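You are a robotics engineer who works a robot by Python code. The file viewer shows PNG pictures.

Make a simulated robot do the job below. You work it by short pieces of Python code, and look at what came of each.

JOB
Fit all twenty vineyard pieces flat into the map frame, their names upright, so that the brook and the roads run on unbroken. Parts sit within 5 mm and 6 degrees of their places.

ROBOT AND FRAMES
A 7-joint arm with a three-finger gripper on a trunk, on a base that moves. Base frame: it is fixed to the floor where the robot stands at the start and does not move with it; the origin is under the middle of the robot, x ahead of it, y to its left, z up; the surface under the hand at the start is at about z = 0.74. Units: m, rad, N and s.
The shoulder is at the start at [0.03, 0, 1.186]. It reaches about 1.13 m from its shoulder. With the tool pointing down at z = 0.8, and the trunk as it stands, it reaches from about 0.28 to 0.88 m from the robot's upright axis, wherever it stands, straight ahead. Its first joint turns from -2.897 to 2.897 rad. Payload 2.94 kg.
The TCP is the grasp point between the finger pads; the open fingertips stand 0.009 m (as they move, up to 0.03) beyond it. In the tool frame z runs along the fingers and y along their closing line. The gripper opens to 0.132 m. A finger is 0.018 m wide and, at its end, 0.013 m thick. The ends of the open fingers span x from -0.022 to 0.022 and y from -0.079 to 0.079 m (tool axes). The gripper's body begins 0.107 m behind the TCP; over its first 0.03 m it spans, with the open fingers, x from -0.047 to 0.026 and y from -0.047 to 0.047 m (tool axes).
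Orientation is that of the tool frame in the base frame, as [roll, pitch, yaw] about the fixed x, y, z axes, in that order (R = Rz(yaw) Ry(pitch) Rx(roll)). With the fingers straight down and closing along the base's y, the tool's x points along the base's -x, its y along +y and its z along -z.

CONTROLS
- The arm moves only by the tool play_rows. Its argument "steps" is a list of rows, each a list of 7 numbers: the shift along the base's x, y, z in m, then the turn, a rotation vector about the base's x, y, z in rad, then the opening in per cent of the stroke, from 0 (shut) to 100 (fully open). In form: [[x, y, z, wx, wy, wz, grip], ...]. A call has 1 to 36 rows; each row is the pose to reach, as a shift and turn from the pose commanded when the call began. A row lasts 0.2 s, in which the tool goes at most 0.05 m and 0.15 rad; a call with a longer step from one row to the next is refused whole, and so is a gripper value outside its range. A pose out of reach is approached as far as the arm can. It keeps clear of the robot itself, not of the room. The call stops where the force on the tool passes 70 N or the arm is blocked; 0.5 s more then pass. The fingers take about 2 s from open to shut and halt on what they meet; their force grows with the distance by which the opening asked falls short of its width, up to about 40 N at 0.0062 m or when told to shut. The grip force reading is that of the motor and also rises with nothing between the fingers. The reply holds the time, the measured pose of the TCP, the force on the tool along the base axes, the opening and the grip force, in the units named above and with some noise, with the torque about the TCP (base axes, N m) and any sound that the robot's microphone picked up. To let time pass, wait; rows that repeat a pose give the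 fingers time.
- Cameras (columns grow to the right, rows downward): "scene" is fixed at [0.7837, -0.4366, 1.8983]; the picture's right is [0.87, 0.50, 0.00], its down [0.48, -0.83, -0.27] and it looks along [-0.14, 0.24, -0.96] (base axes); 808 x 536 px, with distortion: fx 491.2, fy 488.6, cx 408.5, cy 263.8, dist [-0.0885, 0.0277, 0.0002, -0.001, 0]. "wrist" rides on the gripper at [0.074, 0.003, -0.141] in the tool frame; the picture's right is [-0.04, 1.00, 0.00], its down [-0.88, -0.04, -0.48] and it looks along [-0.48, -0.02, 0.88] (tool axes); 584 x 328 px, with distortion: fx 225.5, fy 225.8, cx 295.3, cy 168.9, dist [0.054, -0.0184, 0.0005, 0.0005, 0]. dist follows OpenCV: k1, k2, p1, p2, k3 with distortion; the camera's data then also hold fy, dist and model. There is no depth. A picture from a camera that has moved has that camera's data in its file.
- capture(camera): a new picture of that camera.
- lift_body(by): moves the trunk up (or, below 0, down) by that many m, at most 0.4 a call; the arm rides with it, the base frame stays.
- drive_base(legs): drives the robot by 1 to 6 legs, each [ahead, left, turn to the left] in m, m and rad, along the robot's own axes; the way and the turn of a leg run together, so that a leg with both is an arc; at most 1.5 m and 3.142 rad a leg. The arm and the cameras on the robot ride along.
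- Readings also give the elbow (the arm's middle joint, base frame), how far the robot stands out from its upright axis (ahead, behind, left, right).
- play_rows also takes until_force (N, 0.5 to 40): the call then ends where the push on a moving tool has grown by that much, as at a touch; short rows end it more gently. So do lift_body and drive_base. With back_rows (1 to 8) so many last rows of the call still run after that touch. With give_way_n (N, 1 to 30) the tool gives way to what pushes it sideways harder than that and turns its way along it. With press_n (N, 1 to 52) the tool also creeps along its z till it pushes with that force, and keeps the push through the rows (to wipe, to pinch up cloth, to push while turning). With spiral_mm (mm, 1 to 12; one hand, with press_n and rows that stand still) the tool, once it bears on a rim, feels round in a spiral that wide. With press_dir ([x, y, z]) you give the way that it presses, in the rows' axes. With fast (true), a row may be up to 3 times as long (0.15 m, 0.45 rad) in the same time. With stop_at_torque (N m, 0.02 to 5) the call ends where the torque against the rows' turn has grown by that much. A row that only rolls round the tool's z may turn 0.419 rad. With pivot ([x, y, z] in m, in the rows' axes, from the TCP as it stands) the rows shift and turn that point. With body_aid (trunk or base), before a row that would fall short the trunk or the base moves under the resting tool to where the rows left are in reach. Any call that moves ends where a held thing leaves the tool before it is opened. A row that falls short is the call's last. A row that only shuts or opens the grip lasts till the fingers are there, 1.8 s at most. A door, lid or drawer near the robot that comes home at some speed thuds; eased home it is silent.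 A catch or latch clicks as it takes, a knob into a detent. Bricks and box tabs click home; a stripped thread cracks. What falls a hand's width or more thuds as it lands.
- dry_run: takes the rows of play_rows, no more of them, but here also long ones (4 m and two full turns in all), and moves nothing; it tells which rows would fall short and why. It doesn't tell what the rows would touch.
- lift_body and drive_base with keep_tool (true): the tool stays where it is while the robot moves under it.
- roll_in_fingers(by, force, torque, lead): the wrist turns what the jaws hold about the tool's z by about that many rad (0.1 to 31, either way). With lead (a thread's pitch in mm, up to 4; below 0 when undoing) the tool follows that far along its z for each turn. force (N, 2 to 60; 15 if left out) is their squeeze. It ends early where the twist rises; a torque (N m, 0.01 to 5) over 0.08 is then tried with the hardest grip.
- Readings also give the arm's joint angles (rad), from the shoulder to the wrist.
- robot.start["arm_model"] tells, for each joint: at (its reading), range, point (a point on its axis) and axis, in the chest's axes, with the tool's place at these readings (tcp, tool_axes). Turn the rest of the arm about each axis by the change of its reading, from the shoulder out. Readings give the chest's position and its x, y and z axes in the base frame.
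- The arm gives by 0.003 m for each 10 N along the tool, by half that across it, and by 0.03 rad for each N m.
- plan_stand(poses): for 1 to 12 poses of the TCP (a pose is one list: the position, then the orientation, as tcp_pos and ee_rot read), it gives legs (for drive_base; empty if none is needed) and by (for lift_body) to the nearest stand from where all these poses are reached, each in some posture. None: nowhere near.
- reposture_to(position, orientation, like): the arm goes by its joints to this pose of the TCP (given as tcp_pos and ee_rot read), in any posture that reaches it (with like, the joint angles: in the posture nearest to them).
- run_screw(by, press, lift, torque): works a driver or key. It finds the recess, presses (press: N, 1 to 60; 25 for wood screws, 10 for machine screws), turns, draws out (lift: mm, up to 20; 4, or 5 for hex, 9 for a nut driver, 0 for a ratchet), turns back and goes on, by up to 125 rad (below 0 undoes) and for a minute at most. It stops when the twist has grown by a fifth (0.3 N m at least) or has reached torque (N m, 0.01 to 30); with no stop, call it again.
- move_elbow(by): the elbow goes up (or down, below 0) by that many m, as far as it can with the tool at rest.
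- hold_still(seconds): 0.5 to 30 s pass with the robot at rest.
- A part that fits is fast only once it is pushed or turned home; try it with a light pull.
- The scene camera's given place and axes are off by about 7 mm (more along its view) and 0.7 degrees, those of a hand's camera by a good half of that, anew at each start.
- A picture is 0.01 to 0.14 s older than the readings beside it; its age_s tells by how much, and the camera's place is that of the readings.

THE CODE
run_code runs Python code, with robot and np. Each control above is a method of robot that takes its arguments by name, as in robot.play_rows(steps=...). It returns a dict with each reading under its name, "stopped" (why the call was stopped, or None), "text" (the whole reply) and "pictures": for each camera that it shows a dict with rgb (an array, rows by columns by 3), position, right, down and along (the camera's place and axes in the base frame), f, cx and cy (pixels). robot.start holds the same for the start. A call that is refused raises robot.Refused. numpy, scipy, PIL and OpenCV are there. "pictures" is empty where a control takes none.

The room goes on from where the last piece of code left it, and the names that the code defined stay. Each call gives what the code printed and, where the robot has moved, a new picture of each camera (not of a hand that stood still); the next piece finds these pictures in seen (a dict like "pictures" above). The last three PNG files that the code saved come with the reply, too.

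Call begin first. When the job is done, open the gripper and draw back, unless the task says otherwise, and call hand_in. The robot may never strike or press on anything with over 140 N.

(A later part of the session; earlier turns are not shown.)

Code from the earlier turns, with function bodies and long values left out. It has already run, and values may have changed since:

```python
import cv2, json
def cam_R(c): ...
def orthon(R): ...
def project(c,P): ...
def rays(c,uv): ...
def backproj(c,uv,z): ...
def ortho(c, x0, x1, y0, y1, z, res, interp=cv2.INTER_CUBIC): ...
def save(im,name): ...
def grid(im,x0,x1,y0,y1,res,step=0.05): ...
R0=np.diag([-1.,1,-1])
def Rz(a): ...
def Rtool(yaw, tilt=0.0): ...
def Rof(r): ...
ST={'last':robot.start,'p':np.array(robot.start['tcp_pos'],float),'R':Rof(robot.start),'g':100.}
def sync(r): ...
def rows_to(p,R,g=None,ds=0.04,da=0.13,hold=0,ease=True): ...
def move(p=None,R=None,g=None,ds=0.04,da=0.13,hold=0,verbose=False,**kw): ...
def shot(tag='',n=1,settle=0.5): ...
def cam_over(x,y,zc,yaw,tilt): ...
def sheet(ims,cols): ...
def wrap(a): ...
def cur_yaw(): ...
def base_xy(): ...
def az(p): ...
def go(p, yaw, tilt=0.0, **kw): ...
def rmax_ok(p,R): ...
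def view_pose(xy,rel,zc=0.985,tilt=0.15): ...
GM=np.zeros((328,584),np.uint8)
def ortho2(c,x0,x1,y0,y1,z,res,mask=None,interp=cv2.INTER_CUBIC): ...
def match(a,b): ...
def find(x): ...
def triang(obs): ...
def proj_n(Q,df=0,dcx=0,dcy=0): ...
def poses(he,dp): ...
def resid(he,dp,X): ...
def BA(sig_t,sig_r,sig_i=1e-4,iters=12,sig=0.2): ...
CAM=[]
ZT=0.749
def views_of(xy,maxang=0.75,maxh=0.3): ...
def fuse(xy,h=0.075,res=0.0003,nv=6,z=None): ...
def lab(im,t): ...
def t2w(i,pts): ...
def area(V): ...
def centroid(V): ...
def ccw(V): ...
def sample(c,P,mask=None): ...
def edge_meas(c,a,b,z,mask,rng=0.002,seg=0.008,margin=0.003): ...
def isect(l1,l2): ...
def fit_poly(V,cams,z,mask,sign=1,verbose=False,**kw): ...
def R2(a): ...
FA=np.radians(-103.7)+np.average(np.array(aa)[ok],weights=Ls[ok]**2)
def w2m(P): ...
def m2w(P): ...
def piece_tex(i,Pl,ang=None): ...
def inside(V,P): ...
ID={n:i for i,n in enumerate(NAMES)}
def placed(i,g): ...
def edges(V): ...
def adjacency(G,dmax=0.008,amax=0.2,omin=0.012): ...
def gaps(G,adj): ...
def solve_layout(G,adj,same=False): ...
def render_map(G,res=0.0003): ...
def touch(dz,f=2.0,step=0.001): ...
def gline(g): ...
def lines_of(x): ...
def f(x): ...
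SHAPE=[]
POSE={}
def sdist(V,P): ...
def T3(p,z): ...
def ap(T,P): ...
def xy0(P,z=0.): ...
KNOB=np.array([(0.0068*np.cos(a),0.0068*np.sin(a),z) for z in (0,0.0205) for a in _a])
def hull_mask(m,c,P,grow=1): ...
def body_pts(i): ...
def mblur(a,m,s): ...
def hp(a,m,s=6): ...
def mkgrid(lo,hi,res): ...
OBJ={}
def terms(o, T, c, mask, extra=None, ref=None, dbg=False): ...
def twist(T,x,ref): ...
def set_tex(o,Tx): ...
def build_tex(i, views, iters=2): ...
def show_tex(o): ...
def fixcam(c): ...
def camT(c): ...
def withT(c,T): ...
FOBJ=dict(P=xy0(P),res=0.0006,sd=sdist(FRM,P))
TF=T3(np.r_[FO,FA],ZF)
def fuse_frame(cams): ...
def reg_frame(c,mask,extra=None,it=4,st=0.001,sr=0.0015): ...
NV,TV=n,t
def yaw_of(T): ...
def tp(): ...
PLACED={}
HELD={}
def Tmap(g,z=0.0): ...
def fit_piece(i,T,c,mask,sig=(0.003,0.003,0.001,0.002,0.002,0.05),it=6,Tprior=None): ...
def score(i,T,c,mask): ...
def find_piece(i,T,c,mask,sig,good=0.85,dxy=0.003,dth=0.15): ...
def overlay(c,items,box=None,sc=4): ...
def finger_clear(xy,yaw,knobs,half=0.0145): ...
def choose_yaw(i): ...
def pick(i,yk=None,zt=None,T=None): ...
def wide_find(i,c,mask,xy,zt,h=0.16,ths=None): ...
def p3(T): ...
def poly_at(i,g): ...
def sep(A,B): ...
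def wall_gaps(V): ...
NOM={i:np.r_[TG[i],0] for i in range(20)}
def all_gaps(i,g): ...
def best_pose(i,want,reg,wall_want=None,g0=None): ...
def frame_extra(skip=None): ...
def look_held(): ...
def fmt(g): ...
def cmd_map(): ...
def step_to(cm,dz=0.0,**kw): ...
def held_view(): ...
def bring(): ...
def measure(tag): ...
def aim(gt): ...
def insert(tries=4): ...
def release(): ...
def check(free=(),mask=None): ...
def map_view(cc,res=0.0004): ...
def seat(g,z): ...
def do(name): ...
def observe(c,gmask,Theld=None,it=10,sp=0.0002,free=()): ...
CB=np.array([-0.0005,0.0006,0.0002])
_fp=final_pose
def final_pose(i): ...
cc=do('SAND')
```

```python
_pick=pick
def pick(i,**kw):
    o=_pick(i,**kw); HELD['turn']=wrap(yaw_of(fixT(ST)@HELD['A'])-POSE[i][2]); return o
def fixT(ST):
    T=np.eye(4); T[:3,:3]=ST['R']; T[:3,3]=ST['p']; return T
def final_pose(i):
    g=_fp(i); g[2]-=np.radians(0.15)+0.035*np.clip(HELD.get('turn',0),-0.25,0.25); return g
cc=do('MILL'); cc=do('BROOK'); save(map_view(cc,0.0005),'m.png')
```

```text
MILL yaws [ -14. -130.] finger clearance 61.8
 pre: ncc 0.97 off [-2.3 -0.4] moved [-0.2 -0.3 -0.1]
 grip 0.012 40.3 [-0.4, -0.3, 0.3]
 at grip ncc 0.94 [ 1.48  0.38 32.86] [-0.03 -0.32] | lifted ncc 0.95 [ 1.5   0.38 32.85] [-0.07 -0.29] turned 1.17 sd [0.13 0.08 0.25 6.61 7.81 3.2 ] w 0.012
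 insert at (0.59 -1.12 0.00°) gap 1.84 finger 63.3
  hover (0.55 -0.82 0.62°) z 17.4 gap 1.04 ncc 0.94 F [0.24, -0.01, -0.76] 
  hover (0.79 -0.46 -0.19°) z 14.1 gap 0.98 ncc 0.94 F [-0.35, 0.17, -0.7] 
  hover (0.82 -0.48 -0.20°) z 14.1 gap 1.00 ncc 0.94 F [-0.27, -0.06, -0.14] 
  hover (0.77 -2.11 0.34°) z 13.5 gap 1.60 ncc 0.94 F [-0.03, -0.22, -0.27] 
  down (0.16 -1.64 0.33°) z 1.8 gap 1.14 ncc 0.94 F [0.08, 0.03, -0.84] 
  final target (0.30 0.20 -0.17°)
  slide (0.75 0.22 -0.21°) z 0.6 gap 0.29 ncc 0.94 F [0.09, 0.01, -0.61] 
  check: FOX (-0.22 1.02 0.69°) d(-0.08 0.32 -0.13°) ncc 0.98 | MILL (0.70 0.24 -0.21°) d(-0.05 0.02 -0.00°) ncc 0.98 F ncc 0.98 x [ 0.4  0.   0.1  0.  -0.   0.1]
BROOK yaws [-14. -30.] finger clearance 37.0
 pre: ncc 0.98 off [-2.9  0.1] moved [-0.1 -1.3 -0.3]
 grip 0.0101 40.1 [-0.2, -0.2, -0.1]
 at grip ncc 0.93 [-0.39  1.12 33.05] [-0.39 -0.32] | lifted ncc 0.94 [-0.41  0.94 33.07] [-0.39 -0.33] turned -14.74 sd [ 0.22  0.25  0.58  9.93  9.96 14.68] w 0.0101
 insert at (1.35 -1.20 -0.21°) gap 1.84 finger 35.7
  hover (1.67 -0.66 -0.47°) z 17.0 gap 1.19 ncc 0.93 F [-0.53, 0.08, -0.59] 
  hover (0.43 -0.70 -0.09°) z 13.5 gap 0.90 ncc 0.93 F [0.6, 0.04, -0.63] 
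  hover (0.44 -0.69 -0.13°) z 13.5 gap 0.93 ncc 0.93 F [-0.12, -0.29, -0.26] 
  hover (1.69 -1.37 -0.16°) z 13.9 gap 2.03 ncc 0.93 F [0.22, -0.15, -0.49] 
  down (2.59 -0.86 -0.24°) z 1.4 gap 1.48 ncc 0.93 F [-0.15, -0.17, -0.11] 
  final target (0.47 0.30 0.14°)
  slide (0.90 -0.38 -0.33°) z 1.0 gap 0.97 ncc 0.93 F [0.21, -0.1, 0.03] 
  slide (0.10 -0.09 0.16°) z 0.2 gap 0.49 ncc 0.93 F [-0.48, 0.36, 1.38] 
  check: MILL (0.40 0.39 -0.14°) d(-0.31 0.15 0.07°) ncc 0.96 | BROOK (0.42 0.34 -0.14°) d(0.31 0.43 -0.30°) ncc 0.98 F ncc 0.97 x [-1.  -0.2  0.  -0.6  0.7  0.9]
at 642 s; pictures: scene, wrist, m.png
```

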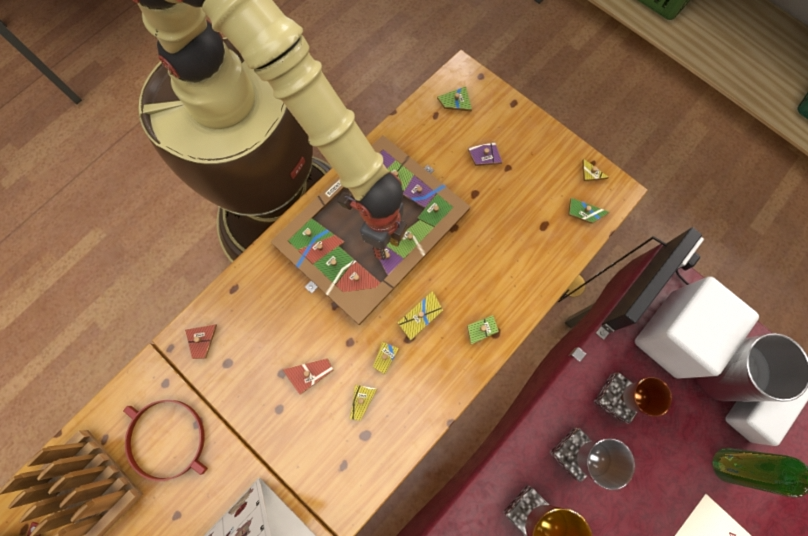

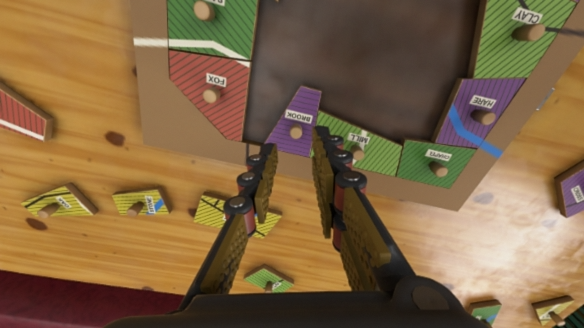

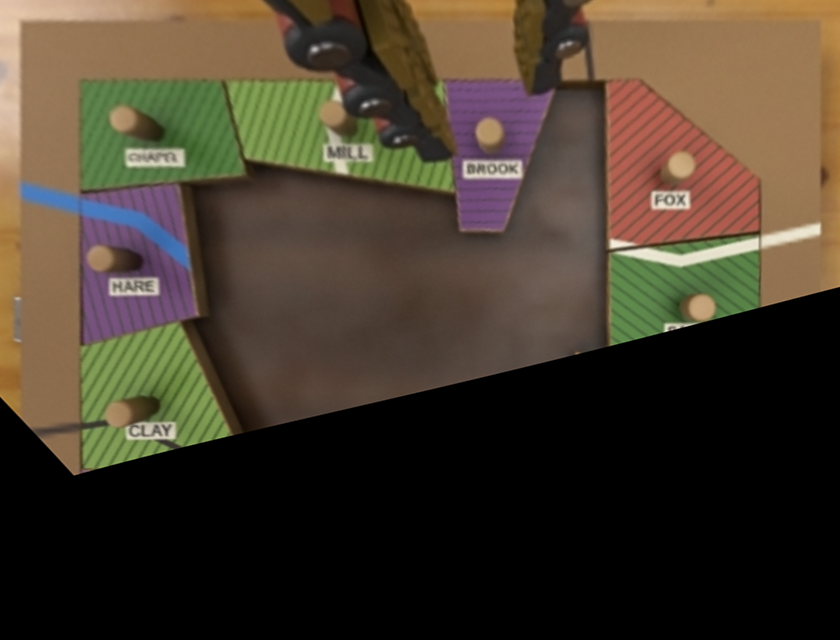

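```python
def bring():
    i=HELD['i']; gi=best_pose(i,2.0,0.03); HELD['gi']=gi
    Tt=Tmap(gi)@np.linalg.inv(HELD['A']); yaw=yaw_of(Tt[:3,:3]@R0.T)
    Rt=Rtool(yaw); p=Tmap(gi)[:3,3]-Rt@HELD['A'][:3,3]+[0.0015,-0.001,-0.001]
    fc=finger_clear(p[:2],yaw,[m2w(g[:2]) for g in PLACED.values()])
    print(' insert at',fmt(gi-NOM[i]),'gap %.2f'%(all_gaps(i,gi).min()*1000),'finger %.1f'%(1000*fc)); assert fc>0.002
    r=go(p+[0,0,0.050],yaw); assert not r['stopped']
    r=move(p+[0,0,0.018],ds=0.006,hold=1,until_force=4); assert not r['stopped']
    HELD['b']=[]
cc=do('OAK'); save(map_view(cc,0.0005),'m.png'); cc=do('ROSE'); save(map_view(cc,0.0005),'m2.png')
```

```text
OAK yaws [ 41. -14.] finger clearance 9.0
 pre: ncc 0.99 off [-0.1  0.2] moved [ 1.6 -0.4 -0.1]
 grip 0.0103 39.6 [-0.3, -0.1, 1.2]
 at grip ncc 0.93 [-0.71  0.88 32.68] [-0.27 -0.24] | lifted ncc 0.94 [-0.56  1.18 32.66] [-0.27 -0.22] turned -2.52 sd [0.23 0.4  0.59 9.88 9.91 6.36] w 0.0103
 insert at (-0.53 -4.58 0.69°) gap 1.49 finger 12.5
  hover (-0.10 -4.18 0.46°) z 17.0 gap 0.89 ncc 0.95 F [-0.21, -0.09, 0.0] 
  hover (-0.90 -4.10 0.73°) z 14.5 gap 0.95 ncc 0.94 F [-0.2, -0.23, -0.21] 
  hover (-0.31 -4.50 0.71°) z 14.2 gap 1.27 ncc 0.95 F [0.18, 0.13, -0.23] 
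  down (-0.26 -4.62 0.62°) z 1.0 gap 1.18 ncc 0.95 F [0.41, -0.13, -0.42] 
  final target (0.04 0.26 0.14°)
  slide (0.64 0.09 0.04°) z 0.8 gap -0.22 ncc 0.94 F [0.02, 0.3, 0.14] 
  slide (-0.12 0.21 0.03°) z 0.9 gap 0.51 ncc 0.94 F [-0.46, 0.19, -0.21] 
  check: FOX (0.05 0.97 0.37°) d(0.38 -0.15 -0.32°) ncc 0.98 | OAK (-0.14 -0.17 -0.63°) d(-0.02 -0.38 -0.66°) ncc 0.99 F ncc 0.90 x [-0.2 -0.   0.1  0.5  0.3  0.6]
ROSE yaws [-14. -51.] finger clearance 52.2
 pre: ncc 0.97 off [-1.1  0.9] moved [ 0.2 -0.9  0.2]
 grip 0.0112 39.6 [0.6, -0.8, 0.9]
 at grip ncc 0.92 [-0.91  0.81 32.94] [-0.08 -0.06] | lifted ncc 0.92 [-0.89  0.83 32.94] [-0.11 -0.05] turned -2.71 sd [0.13 0.27 0.55 9.8  9.8  7.01] w 0.0112
 insert at (0.95 1.04 0.02°) gap 1.83 finger 55.1
  hover (0.59 1.00 -0.87°) z 16.9 gap 0.90 ncc 0.93 F [-0.41, -0.11, -0.29] 
  hover (1.72 1.34 -0.13°) z 14.4 gap 2.05 ncc 0.93 F [0.21, 0.48, -0.41] 
  down (1.20 0.60 -0.20°) z 1.3 gap 1.26 ncc 0.93 F [0.07, -0.12, -0.75] 
  final target (0.30 -0.18 -0.04°)
  slide (0.53 0.16 -0.26°) z 0.3 gap 0.79 ncc 0.93 F [0.1, -0.29, 0.27] 
  check: ROSE (0.53 0.35 -0.61°) d(-0.00 0.19 -0.34°) ncc 0.98 F ncc 0.97 x [-0.8 -0.  -0.3  0.4 -0.2  0.2]
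at 706 s; pictures: scene, wrist, m.png, m2.png
```

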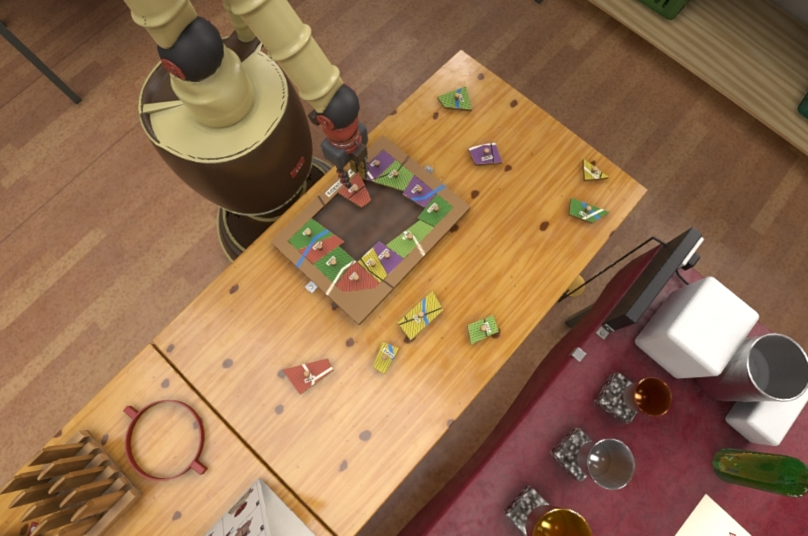

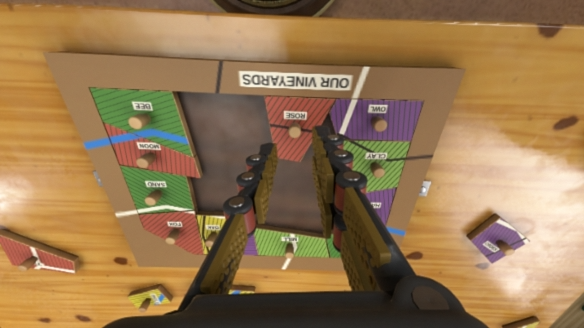

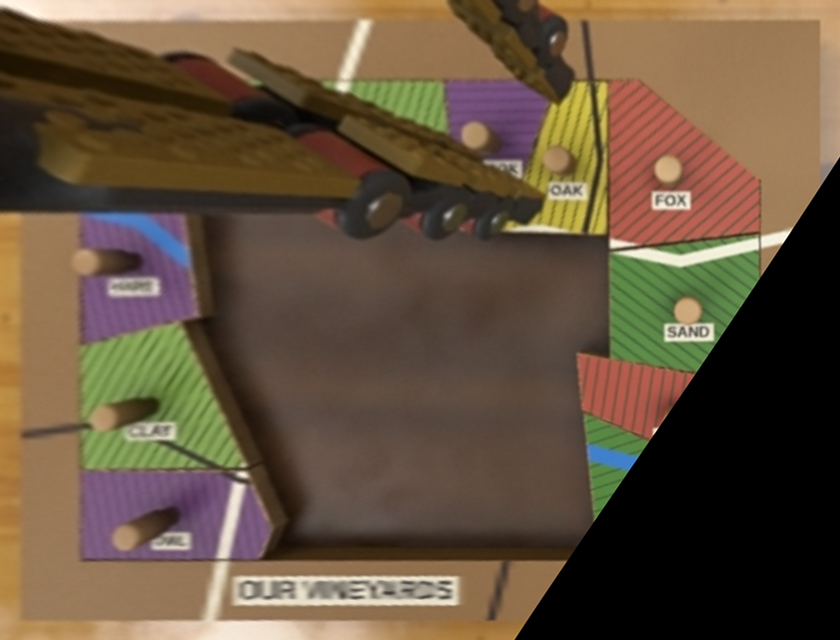

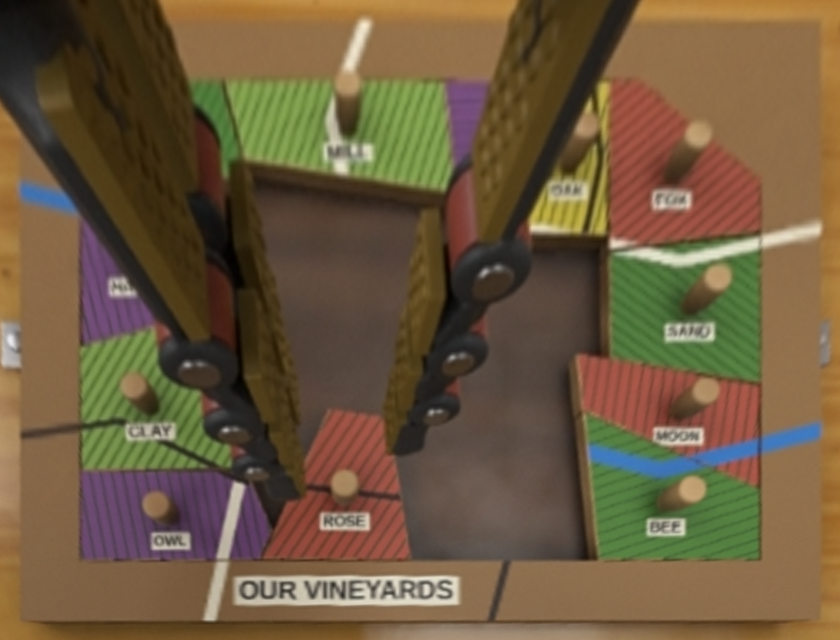

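```python
cc=do('SUN'); cc=do('PLUM'); save(map_view(cc,0.0005),'m.png')
```

```text
SUN yaws [-14.  65.] finger clearance 34.8
 pre: ncc 0.98 off [-0.4  0.2] moved [1.2 0.8 0.1]
 grip 0.0112 39.5 [-0.1, -0.6, 0.1]
 at grip ncc 0.97 [-0.27  0.89 34.28] [-0.47 -0.14] | lifted ncc 0.97 [-0.34  0.92 34.28] [-0.44 -0.11] turned 6.54 sd [0.11 0.15 0.41 8.45 8.61 2.73] w 0.0105
 insert at (-0.80 1.09 0.02°) gap 1.85 finger 34.9
  hover (-0.46 1.97 1.23°) z 17.3 gap 0.42 ncc 0.97 F [0.23, 0.09, -0.9] 
  hover (-1.73 0.03 0.02°) z 13.7 gap 0.79 ncc 0.97 F [0.32, 0.15, -0.47] 
  hover (-0.68 0.83 0.05°) z 14.2 gap 1.58 ncc 0.97 F [0.06, -0.21, -0.27] 
  down (-0.40 1.33 0.13°) z 1.1 gap 1.48 ncc 0.97 F [-0.07, 0.09, -0.4] 
  final target (0.30 -0.24 -0.37°)
  slide (0.63 0.67 -0.34°) z 0.6 gap 0.38 ncc 0.97 F [-0.17, -0.1, -0.51] 
  slide (0.25 0.06 -0.32°) z 1.0 gap 0.63 ncc 0.97 F [0.14, -0.11, -0.1] 
  check: MOON (0.40 -0.13 -0.41°) d(0.54 -0.07 0.03°) ncc 0.97 | SUN (0.57 0.05 0.30°) d(0.32 -0.00 0.62°) ncc 0.98 F ncc 0.98 x [ 0.1  0.1 -0.4  0.9 -1.3  0.7]
PLUM yaws [ -14. -136.] finger clearance 13.9
 pre: ncc 0.97 off [0.2 0.7] moved [-1.1 -1.5  0.2]
 grip 0.0102 40.4 [-0.1, 0.1, -1.2]
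 at grip ncc 0.96 [-0.18  1.06 31.71] [-0.41 -0.32] | lifted ncc 0.96 [-0.21  0.95 31.79] [-0.4  -0.32] turned -16.38 sd [0.25 0.18 0.55 9.85 9.79 7.83] w 0.0102
 insert at (0.16 1.52 -0.64°) gap 1.12 finger 12.7
  hover (0.70 2.52 -0.79°) z 17.2 gap 0.41 ncc 0.93 F [0.23, 0.06, -0.45] 
  hover (0.23 0.88 -0.84°) z 14.0 gap 0.99 ncc 0.94 F [0.01, -0.01, -0.78] 
  down (0.19 0.90 -0.92°) z 1.3 gap 0.90 ncc 0.93 F [0.03, -0.03, 0.04] 
  final target (0.54 -0.08 -0.01°)
  slide (0.91 0.25 -0.11°) z 0.6 gap 0.79 ncc 0.93 F [-0.1, -0.03, -0.05] 
  check: ROSE (0.27 0.33 -0.93°) d(-0.28 0.04 -0.29°) ncc 0.97 | PLUM (0.95 0.41 -0.49°) d(0.05 0.16 -0.38°) ncc 0.97 F ncc 0.99 x [-0.2 -0.3  0.1  0.5  0.5  1. ]
at 772 s; pictures: scene, wrist, m.png
```

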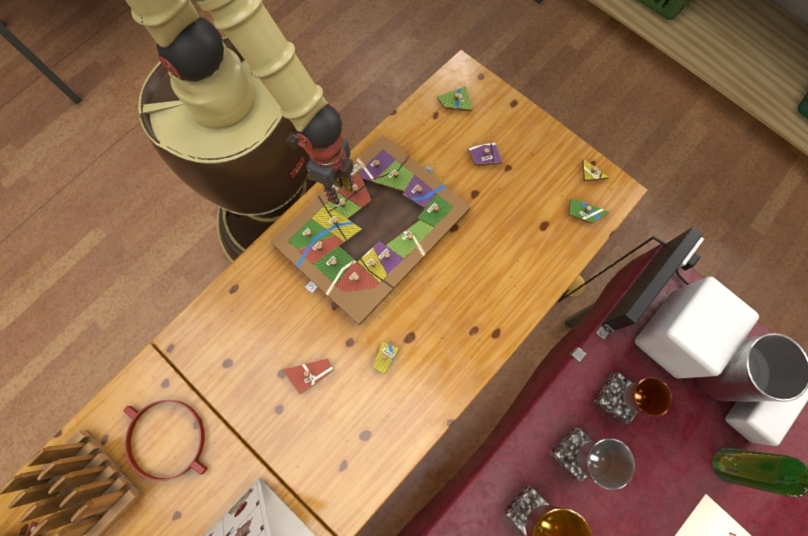

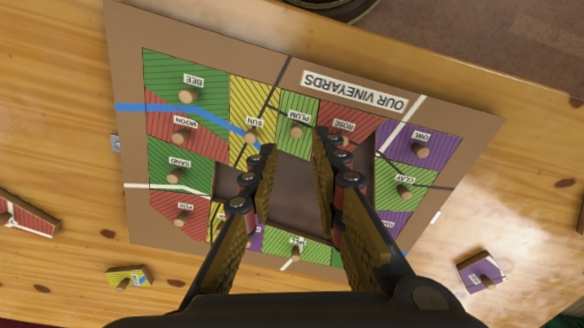

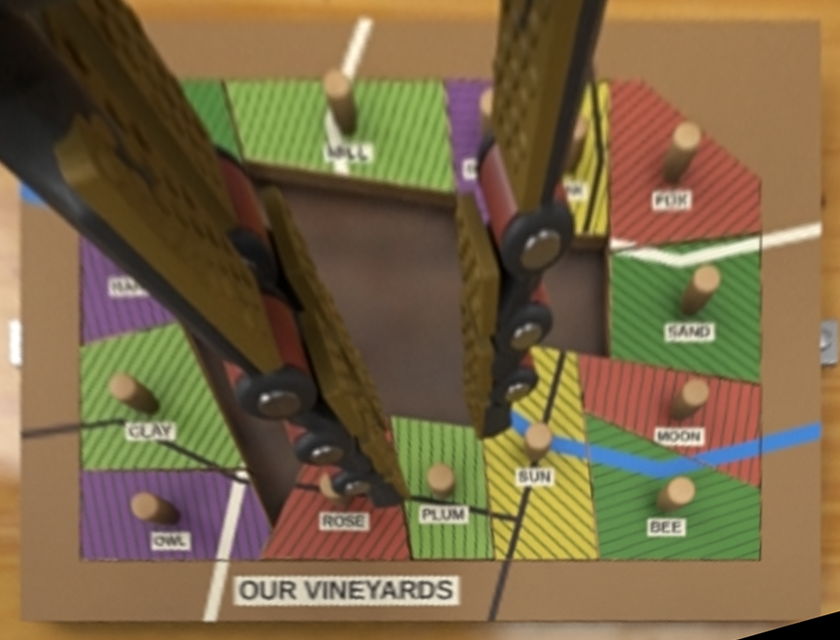

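```python
cc=do('CROSS'); cc=do('HILL'); save(map_view(cc,0.0005),'m.png')
```

```text
CROSS yaws [-14. 133.] finger clearance 40.8
 pre: ncc 0.98 off [-0.4 -0.6] moved [-0.7  1.6  0.1]
 grip 0.0106 39.7 [0.5, -0.2, 0.1]
 at grip ncc 0.97 [-0.67  1.07 34.16] [-0.3  -0.21] | lifted ncc 0.97 [-0.64  1.03 34.18] [-0.28 -0.22] turned -12.68 sd [0.15 0.2  0.54 9.72 9.64 7.66] w 0.0106
 insert at (0.06 0.11 -0.05°) gap 0.77 finger 38.5
  hover (0.32 0.64 -0.03°) z 17.7 gap 0.23 ncc 0.97 F [0.03, 0.11, -0.7] 
  hover (-0.09 -0.45 -0.11°) z 13.9 gap 0.38 ncc 0.97 F [-0.2, 0.04, -0.62] 
  down (-0.07 0.53 -0.16°) z 1.4 gap 0.42 ncc 0.96 F [0.32, 0.39, -0.29] 
  final target (0.30 0.07 0.29°)
  slide (0.20 0.10 0.33°) z 0.1 gap 0.56 ncc 0.97 F [-0.28, -0.27, -0.65] 
  check: CROSS (0.59 0.26 0.00°) d(0.39 0.16 -0.33°) ncc 0.98 F ncc 0.97 x [-0.9  0.5 -0.   0.9  0.2  0. ]
HILL yaws [ 16. 172.] finger clearance 27.2
 pre: ncc 0.99 off [-0.5  1.8] moved [-0.3  0.8  0.8]
 grip 0.0101 39.6 [-0.6, -0.1, -0.3]
 at grip ncc 0.97 [-0.11  0.96 32.09] [-0.41 -0.17] | lifted ncc 0.98 [-0.06  1.02 32.06] [-0.46 -0.12] turned 6.00 sd [0.15 0.11 0.4  8.19 9.46 3.52] w 0.0101
 insert at (-0.20 -0.60 -0.58°) gap 1.78 finger 28.9
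  hover (-0.07 0.33 0.02°) z 17.1 gap 1.26 ncc 0.97 F [0.3, 0.27, -0.78] 
  hover (-0.39 -1.10 -0.48°) z 14.2 gap 1.41 ncc 0.97 F [0.03, -0.08, 0.17] 
  down (-0.08 -1.25 -0.45°) z 1.9 gap 1.66 ncc 0.97 F [0.25, 0.1, -0.81] 
  final target (0.28 0.12 -0.35°)
  slide (0.65 -0.63 -0.43°) z 0.1 gap 0.96 ncc 0.97 F [0.23, 0.15, -0.5] 
  slide (0.61 0.84 -0.22°) z 0.4 gap 0.66 ncc 0.97 F [-0.06, 0.15, 0.03] 
  slide (0.63 0.84 -0.21°) z 0.4 gap 0.67 ncc 0.97 F [-1.09, -0.16, -0.27] 
  slide (-0.09 0.11 -0.25°) z 0.7 gap 1.47 ncc 0.97 F [-0.07, 0.03, -0.68] 
  check: MILL (0.52 0.62 0.08°) d(0.10 0.25 0.20°) ncc 0.97 | HILL (-0.30 0.07 -0.31°) d(-0.22 -0.04 -0.06°) ncc 0.98 F ncc 0.97 x [ 0.2  0.2 -0.1  0.6  0.2  0.5]
at 845 s; pictures: scene, wrist, m.png
```

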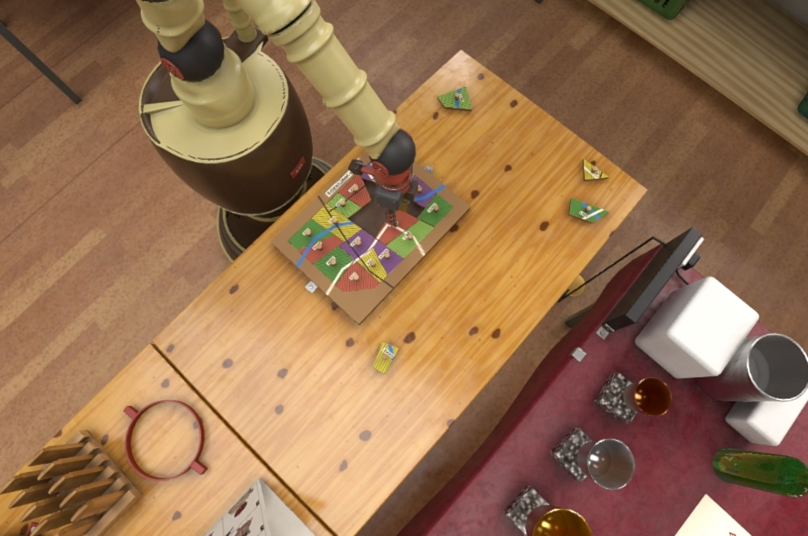

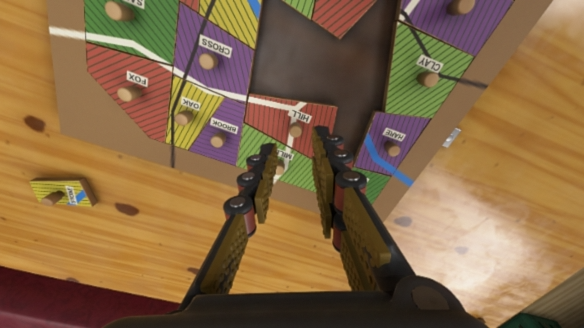

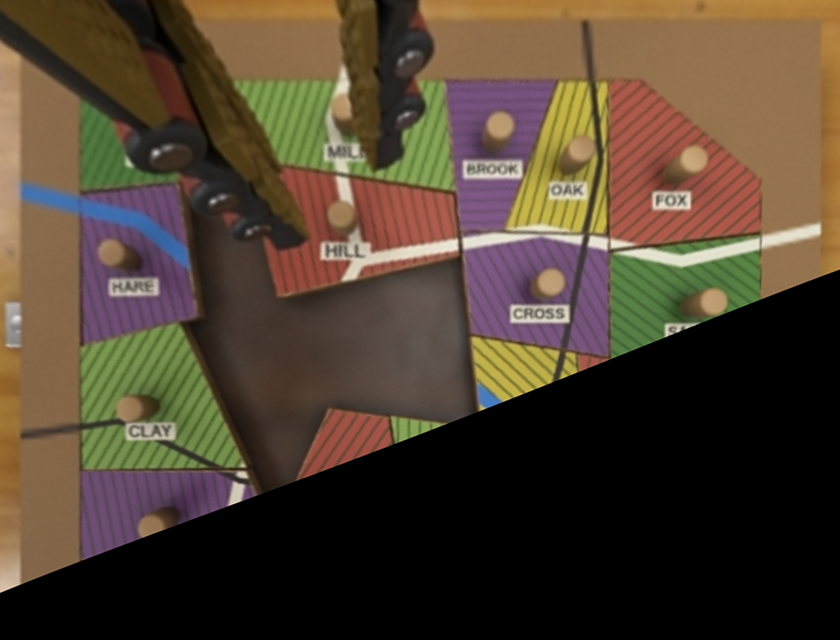

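```python
cc=do('STONE'); cc=do('WELL'); save(map_view(cc,0.0005),'m.png')
```

```text
STONE yaws [-14. -97.] finger clearance 11.4
 pre: ncc 0.98 off [-2.   1.5] moved [ 0.3 -0.5  0.4]
 grip 0.0108 39.7 [-0.3, 0.0, 0.4]
 at grip ncc 0.95 [-0.47  1.32 32.04] [-0.04 -0.45] | lifted ncc 0.95 [-0.47  1.3  32.07] [-0.03 -0.45] turned -10.34 sd [ 0.3   0.24  0.56  9.89  9.92 13.63] w 0.0108
 insert at (0.38 -4.13 0.75°) gap 1.15 finger 13.9
  hover (0.14 -2.69 0.49°) z 17.7 gap 0.98 ncc 0.94 F [-0.1, -0.15, -0.45] 
  hover (0.73 -4.56 0.89°) z 13.9 gap 0.86 ncc 0.94 F [-0.12, 0.01, -0.05] 
  down (0.37 -4.97 0.77°) z 0.9 gap 1.01 ncc 0.94 F [0.35, 0.48, -0.42] 
  final target (0.28 0.05 0.21°)
  slide (0.39 0.02 0.19°) z 1.6 gap 0.38 ncc 0.94 F [0.13, -0.3, -0.24] 
  slide (0.57 0.67 0.14°) z 0.5 gap 0.07 ncc 0.94 F [-0.15, 0.06, 0.89] 
  slide (0.40 0.69 0.09°) z 0.4 gap 0.26 ncc 0.94 F [-0.43, -0.76, 1.75] 
  check: HARE (-0.68 -0.39 -0.08°) d(-0.66 0.00 -0.83°) ncc 0.97 | HILL (0.60 0.67 0.25°) d(0.90 0.61 0.56°) ncc 0.99 | STONE (-1.43 0.44 -0.67°) d(-1.83 -0.25 -0.75°) ncc 0.96 F ncc 0.97 x [0.6 0.5 0.4 0.9 0.3 0.6]
WELL yaws [  11. -109.] finger clearance 35.1
 pre: ncc 0.98 off [-1.8  0.4] moved [-1.2 -1.2 -0.2]
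 grip 0.0103 39.4 [0.9, -0.3, 0.0]
 at grip ncc 0.96 [-0.39  0.87 34.21] [-0.33  0.07] | lifted ncc 0.96 [-0.35  0.92 34.05] [-0.31 -0.05] turned 2.18 sd [0.16 0.17 0.46 9.15 8.97 4.95] w 0.0103
 insert at (-0.23 0.76 -0.37°) gap 1.05 finger 32.7
  hover (0.41 1.28 0.03°) z 17.3 gap 0.71 ncc 0.95 F [-0.22, 0.23, -0.05] 
  hover (-0.80 1.43 -0.47°) z 13.9 gap 0.25 ncc 0.95 F [-0.22, 0.06, -0.48] 
  hover (-0.04 0.68 -0.43°) z 13.3 gap 1.07 ncc 0.95 F [-0.21, 0.52, -0.28] 
  down (0.12 1.04 -0.39°) z 2.8 gap 0.85 ncc 0.95 F [0.02, -0.63, -0.34] 
  final target (0.32 0.45 -0.30°)
  slide (0.12 0.63 0.10°) z -0.2 gap 1.02 ncc 0.95 F [-0.2, -0.24, 0.82] 
  check: PLUM (0.92 0.29 -0.22°) d(0.17 -0.30 0.15°) ncc 0.98 | WELL (0.12 0.58 0.12°) d(-0.00 -0.06 0.02°) ncc 0.98 F ncc 0.99 x [-0.7 -0.5  0.3  1.8  0.7  1.4]
at 912 s; pictures: scene, wrist, m.png
```

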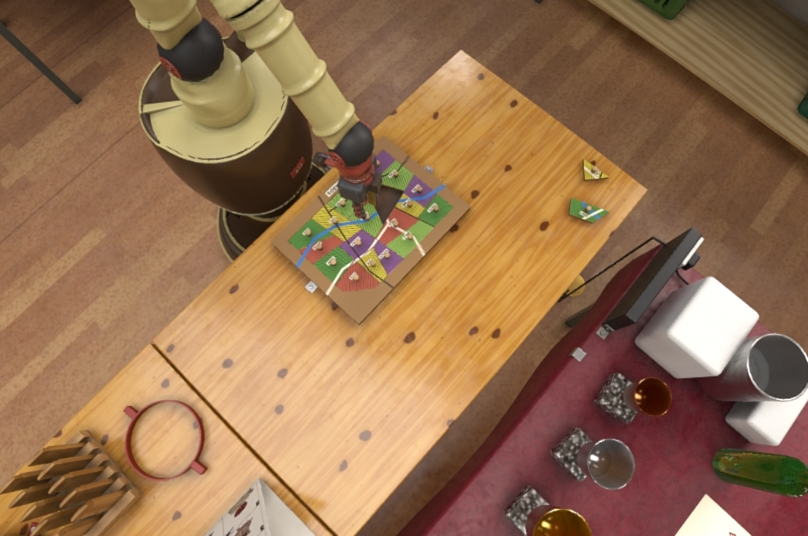

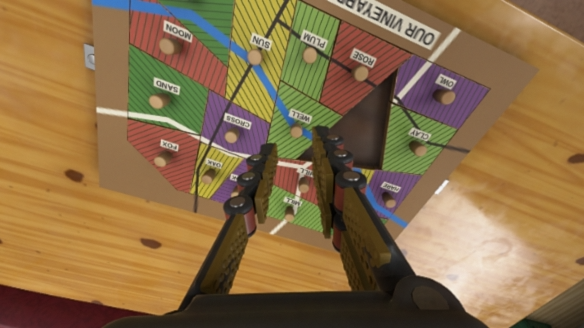

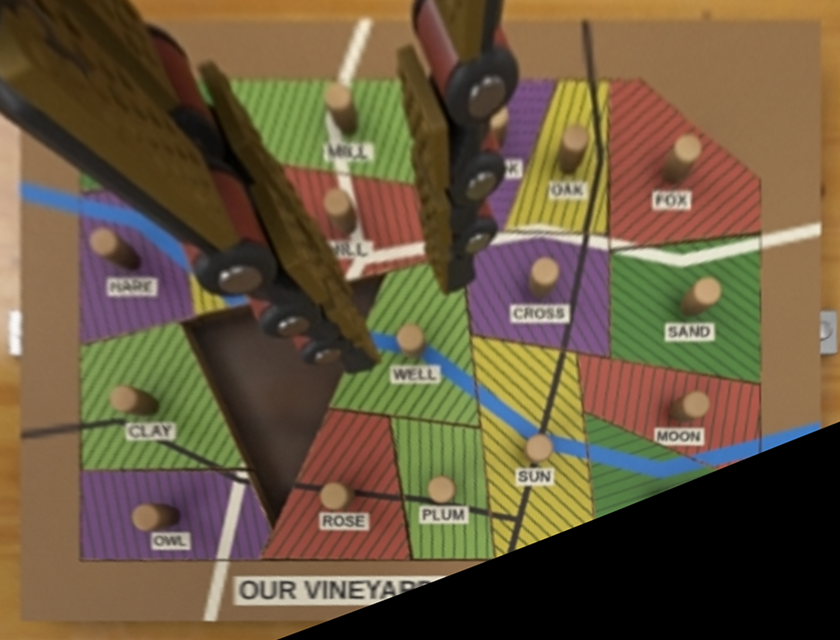

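```python
xy=m2w([0.12,0.12]); p,R=cam_over(xy[0]-0.03,xy[1],1.04,-0.24,0.2); go(p,-0.24,0.2,g=100,hold=3); cc=check(mask=GM); save(map_view(cc,0.0005),'m.png')
sc=robot.capture(camera='scene')['pictures']['scene']
B=(-0.7,0.9,-0.6,1.4); res=0.0016; im=grid(ortho(sc,*B,0.0,res),*B,res,0.2)
for q,col in ((base_xy(),(0,255,0)),(0.048*NV+0.36*TV,(0,255,255))):
    cv2.circle(im,(int((B[3]-q[1])/res),int((B[1]-q[0])/res)),int(0.27/res),col,1)
save(im,'s.png')
go([0.45,0.25,1.0],1.9,0.0); c=shot('floor'); save(cv2.resize(c['rgb'],None,fx=2,fy=2),'w.png')
```

```text
check:  F ncc 0.97 x [ 0.5  0.3 -0.3  0.9  0.6  0.4]
at 920 s; pictures: scene, wrist, m.png, s.png, w.png
```

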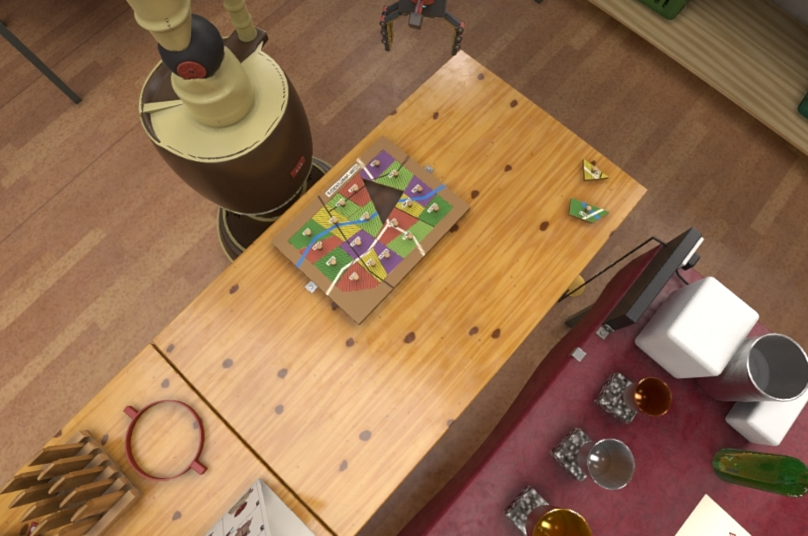

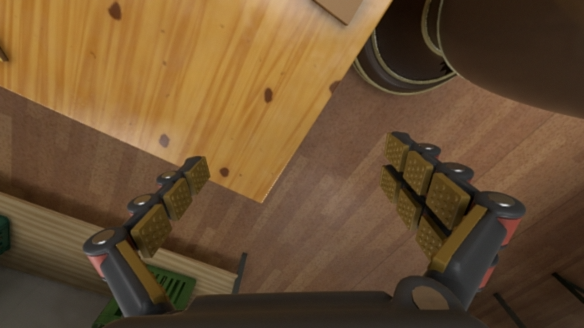

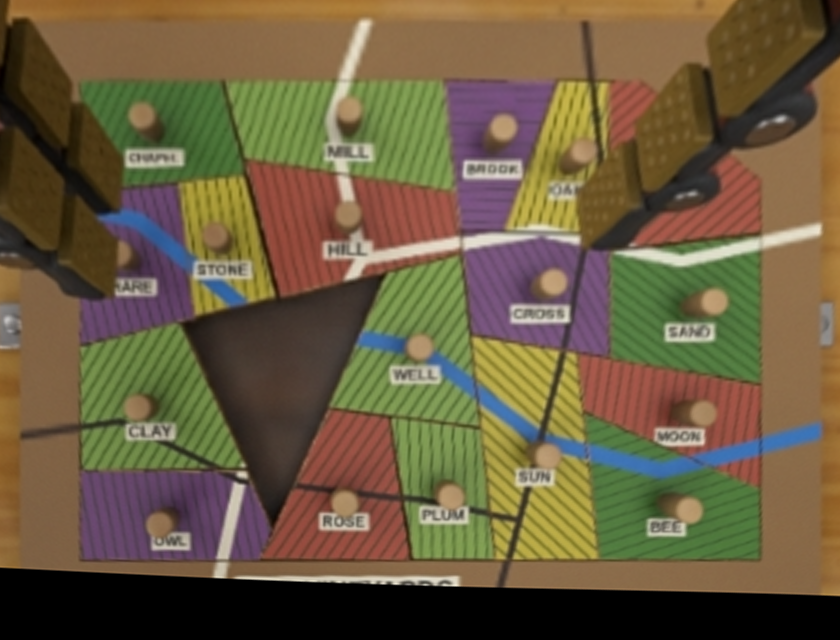

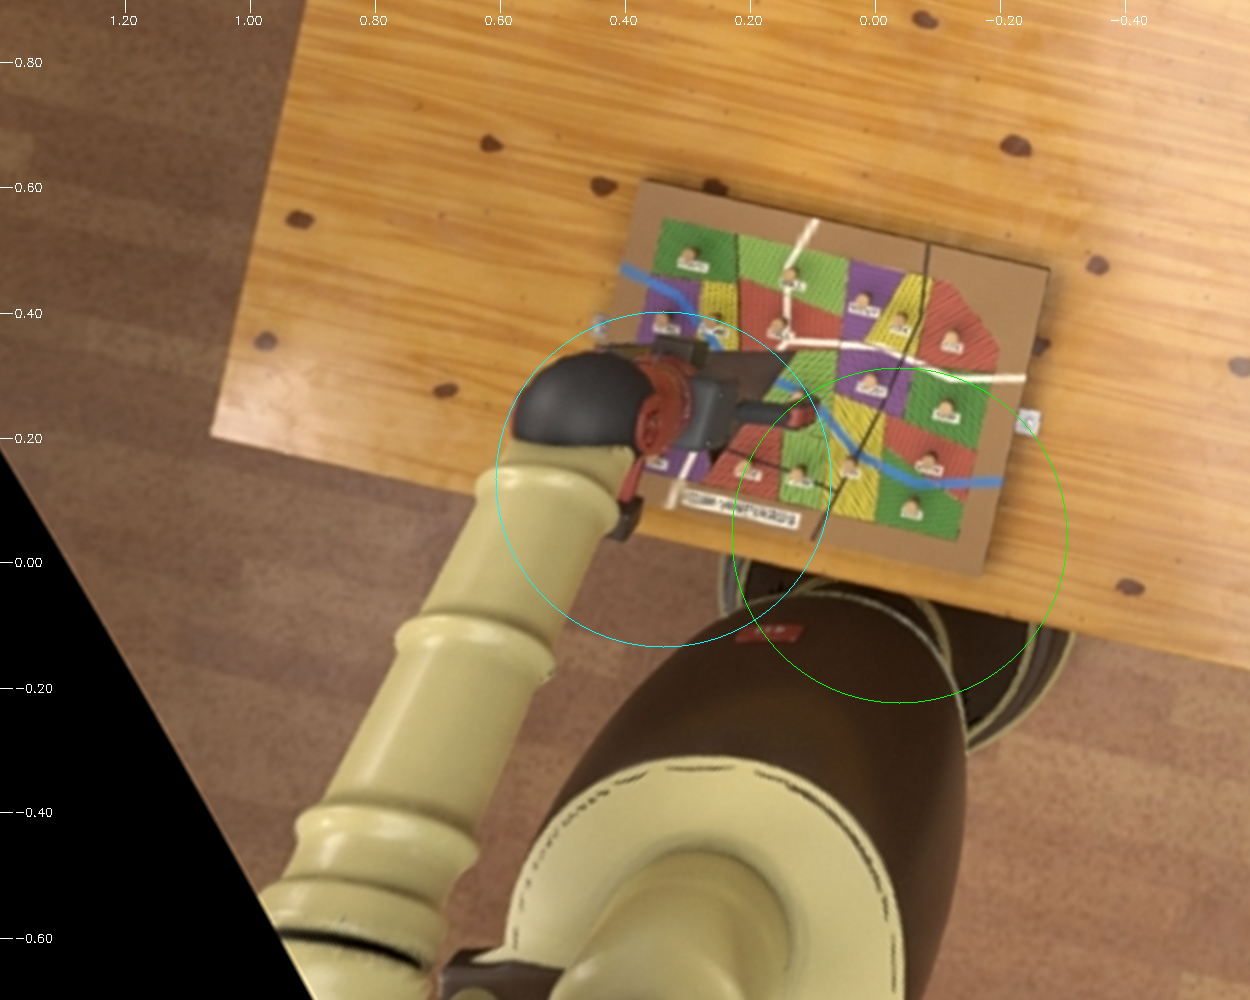

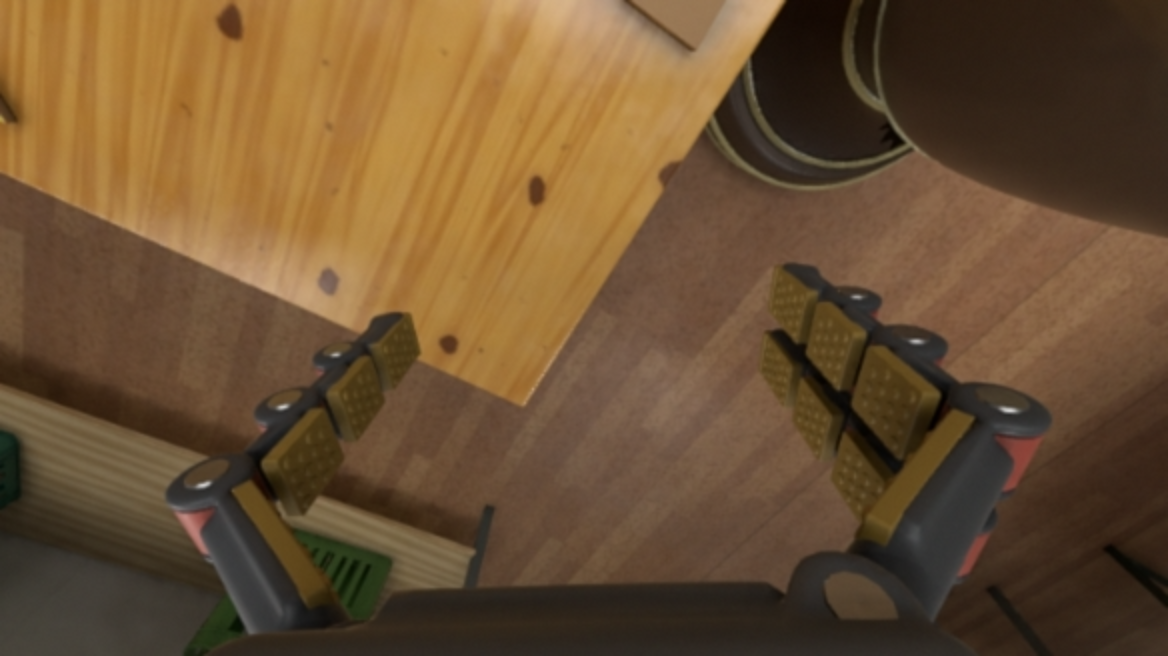

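```python
go([0.52,-0.05,0.92],-0.24)
tgt=0.046*NV+0.36*TV; b=np.array(ST['last']['robot x, y, heading']); d=R2(-b[2])@(tgt-b[:2])
r=robot.drive_base(legs=[[float(d[0]),float(d[1]),0.0]]); print(r['text']); sync(r); print(base_xy()@NV,base_xy()@TV)
NEW={0:[],1:[]}
for rel in (1.57,2.75,-1.57):
    for i in (0,1):
        p,yaw,t=view_pose(POSE[i][:2],rel,zc=0.975,tilt=0.05); r=go(p,yaw,t); assert not r['stopped']
        c=fixcam(shot('n%d'%i,n=3)); T1,n,s=find_piece(i,T3(POSE[i],ZT),c,GM,(0.003,0.003,0.001,0.002,0.002,0.03)); print(i,round(n,3),np.round((p3(T1)-POSE[i])*1000,1),c['q'])
        if n>0.85: NEW[i].append((c,GM,T1))
for i in (0,1):
    vs=NEW[i]+[(CAM[k],GM,T3(POSE[i],ZT)) for k in views_of(POSE[i][:2],0.8)[:9]]
    build_tex(i,vs,iters=0)
    # outline check in the new views
    for c,_,T in NEW[i]:
        V=ap(T,xy0(SHAPE[i]))[:,:2]
        try: V2=fit_poly(V,[c],T[2,3],GM,rng=0.0015); print(i,np.round((V2-V)@T[:2,:2]*1000,2).tolist())
        except Exception as e: print('skip')
save(sheet([show_tex(OBJ[i]) for i in (0,1)],2),'t.png')
```

```text
time_s: 926.6
tcp_pos: [0.6073, 0.3266, 0.9194]
ee_rot: [-3.133, 0.0, 2.903]
force: [0.2, 0.1, -1.5]
ft_torque: [-0.02, 0.0, -0.01]
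gripper_width: 0.132
gripper_force: 0.0
joint angles: [0.023, -0.038, 0.597, 1.864, -0.009, 0.716, 0.218]
elbow: [0.2979, 0.3347, 1.4703]
trunk travel left (down, up): [-0.146, 0.394]
robot x, y, heading: [0.1244, 0.3398, -0.007]
stands out: [0.535, 0.295, 0.275, 0.27]
chest position: [0.1286, 0.3389, 1.0811]
chest axes: [[1.0, -0.0037, -0.0036], [0.0037, 1.0, -0.0012], [0.0036, 0.0011, 1.0]]
0.04022885782976 0.3596123454467504
0 0.98 [-0.8  1.5 -0.6] [-0.044, 0.885, 0.297, 0.897, -0.052, 1.061, -1.468]
1 0.986 [-1.  -0.2 -0.2] [0.093, 1.049, 0.199, 0.721, -0.052, 1.176, -1.484]
0 0.987 [-0.8 -0.1  0.6] [-0.002, 0.688, 0.407, 1.126, -0.031, 0.873, -2.697]
1 0.985 [-1.7  1.1  1.8] [0.136, 0.806, 0.34, 0.99, -0.024, 0.96, -2.707]
0 0.981 [-0.7 -0.3  1.7] [0.122, 0.859, 0.312, 0.93, 0.061, 1.033, 1.449]
1 0.987 [ 0.   0.8 -0.4] [0.251, 1.009, 0.222, 0.766, 0.051, 1.141, 1.457]
0 [[-0.06, -0.32], [0.13, -0.15], [0.18, -0.43]]
0 [[0.06, -0.34], [0.05, -0.03], [0.16, -0.5]]
0 [[0.11, -0.32], [0.02, 0.12], [0.35, -0.63]]
1 [[0.29, 0.36], [0.3, 0.52], [-0.14, -0.11], [0.32, 0.07]]
1 [[0.57, 0.46], [0.21, 0.56], [-0.21, -0.11], [0.21, 0.02]]
1 [[0.47, 0.13], [0.55, 0.39], [-0.24, -0.1], [0.14, 0.03]]
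at 951 s; pictures: scene, wrist, t.png
```

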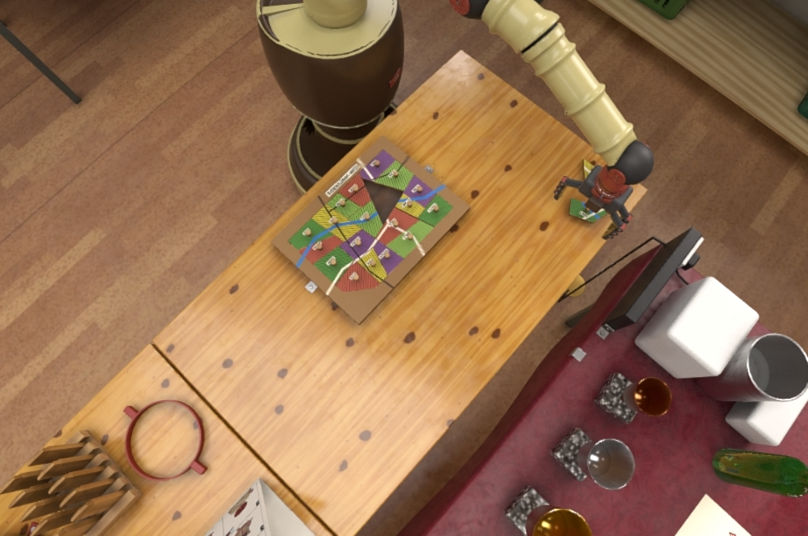

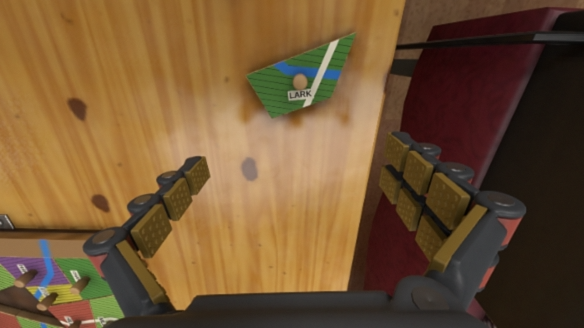

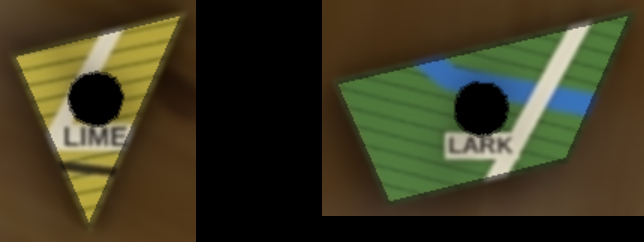

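```python
for i,o in ((0,(0.0001,-0.00025)),(1,(0.00025,0.0002))):
    D=T3(np.r_[o,0],0)
    vs=[(c,m,T@D) for c,m,T in NEW[i]]+[(CAM[k],GM,T3(POSE[i],ZT)@D) for k in views_of(POSE[i][:2],0.8)[:9]]; build_tex(i,vs,iters=0); POSE[i]=p3(T3(POSE[i],ZT)@D)
_fp2=final_pose
def final_pose(i):
    g=_fp2(i)
    if i==0: g[1]-=0.0006
    return g
cc=do('LIME'); save(map_view(cc,0.0005),'m.png')
g=best_pose(1,2.0,0.03); print('LARK best',fmt(g-NOM[1]),np.round(all_gaps(1,g)[5:]*1000,2))
```

```text
LIME yaws [   6. -148.] finger clearance 23.9
 pre: ncc 0.98 off [-0.7  1.6] moved [ 0.3 -0.8 -0.1]
 grip 0.01 40.0 [0.1, 0.8, 1.5]
 at grip ncc 0.92 [-0.75  1.04 32.92] [-0.3   0.28] | lifted ncc 0.92 [-0.71  1.01 32.93] [-0.3   0.28] turned -1.48 sd [ 0.26  0.36  0.59  9.99  9.97 20.12] w 0.01
 insert at (0.14 2.08 -0.19°) gap 1.77 finger 25.2
  hover (0.90 1.00 -0.41°) z 18.0 gap 0.58 ncc 0.92 F [0.02, -0.03, -0.52] 
  hover (0.58 1.98 0.01°) z 14.1 gap 1.25 ncc 0.92 F [-0.25, -0.17, 0.34] 
  down (0.05 2.83 -0.02°) z 0.8 gap 2.02 ncc 0.92 F [0.19, -0.3, 0.04] 
  final target (0.32 -0.45 -0.11°)
  slide (0.64 -0.21 -0.03°) z 0.5 gap 0.29 ncc 0.92 F [-0.23, 0.03, 0.15] 
  check: LIME (0.82 0.04 -0.08°) d(0.18 0.26 -0.05°) ncc 0.97 F ncc 0.99 x [-0.9 -0.2 -0.7  1.6  0.9 -1.1]
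LARK best (-0.06 0.00 0.38°) [1.17 1.15 1.73 1.26 1.45 1.33]
at 984 s; pictures: scene, wrist, m.png
```

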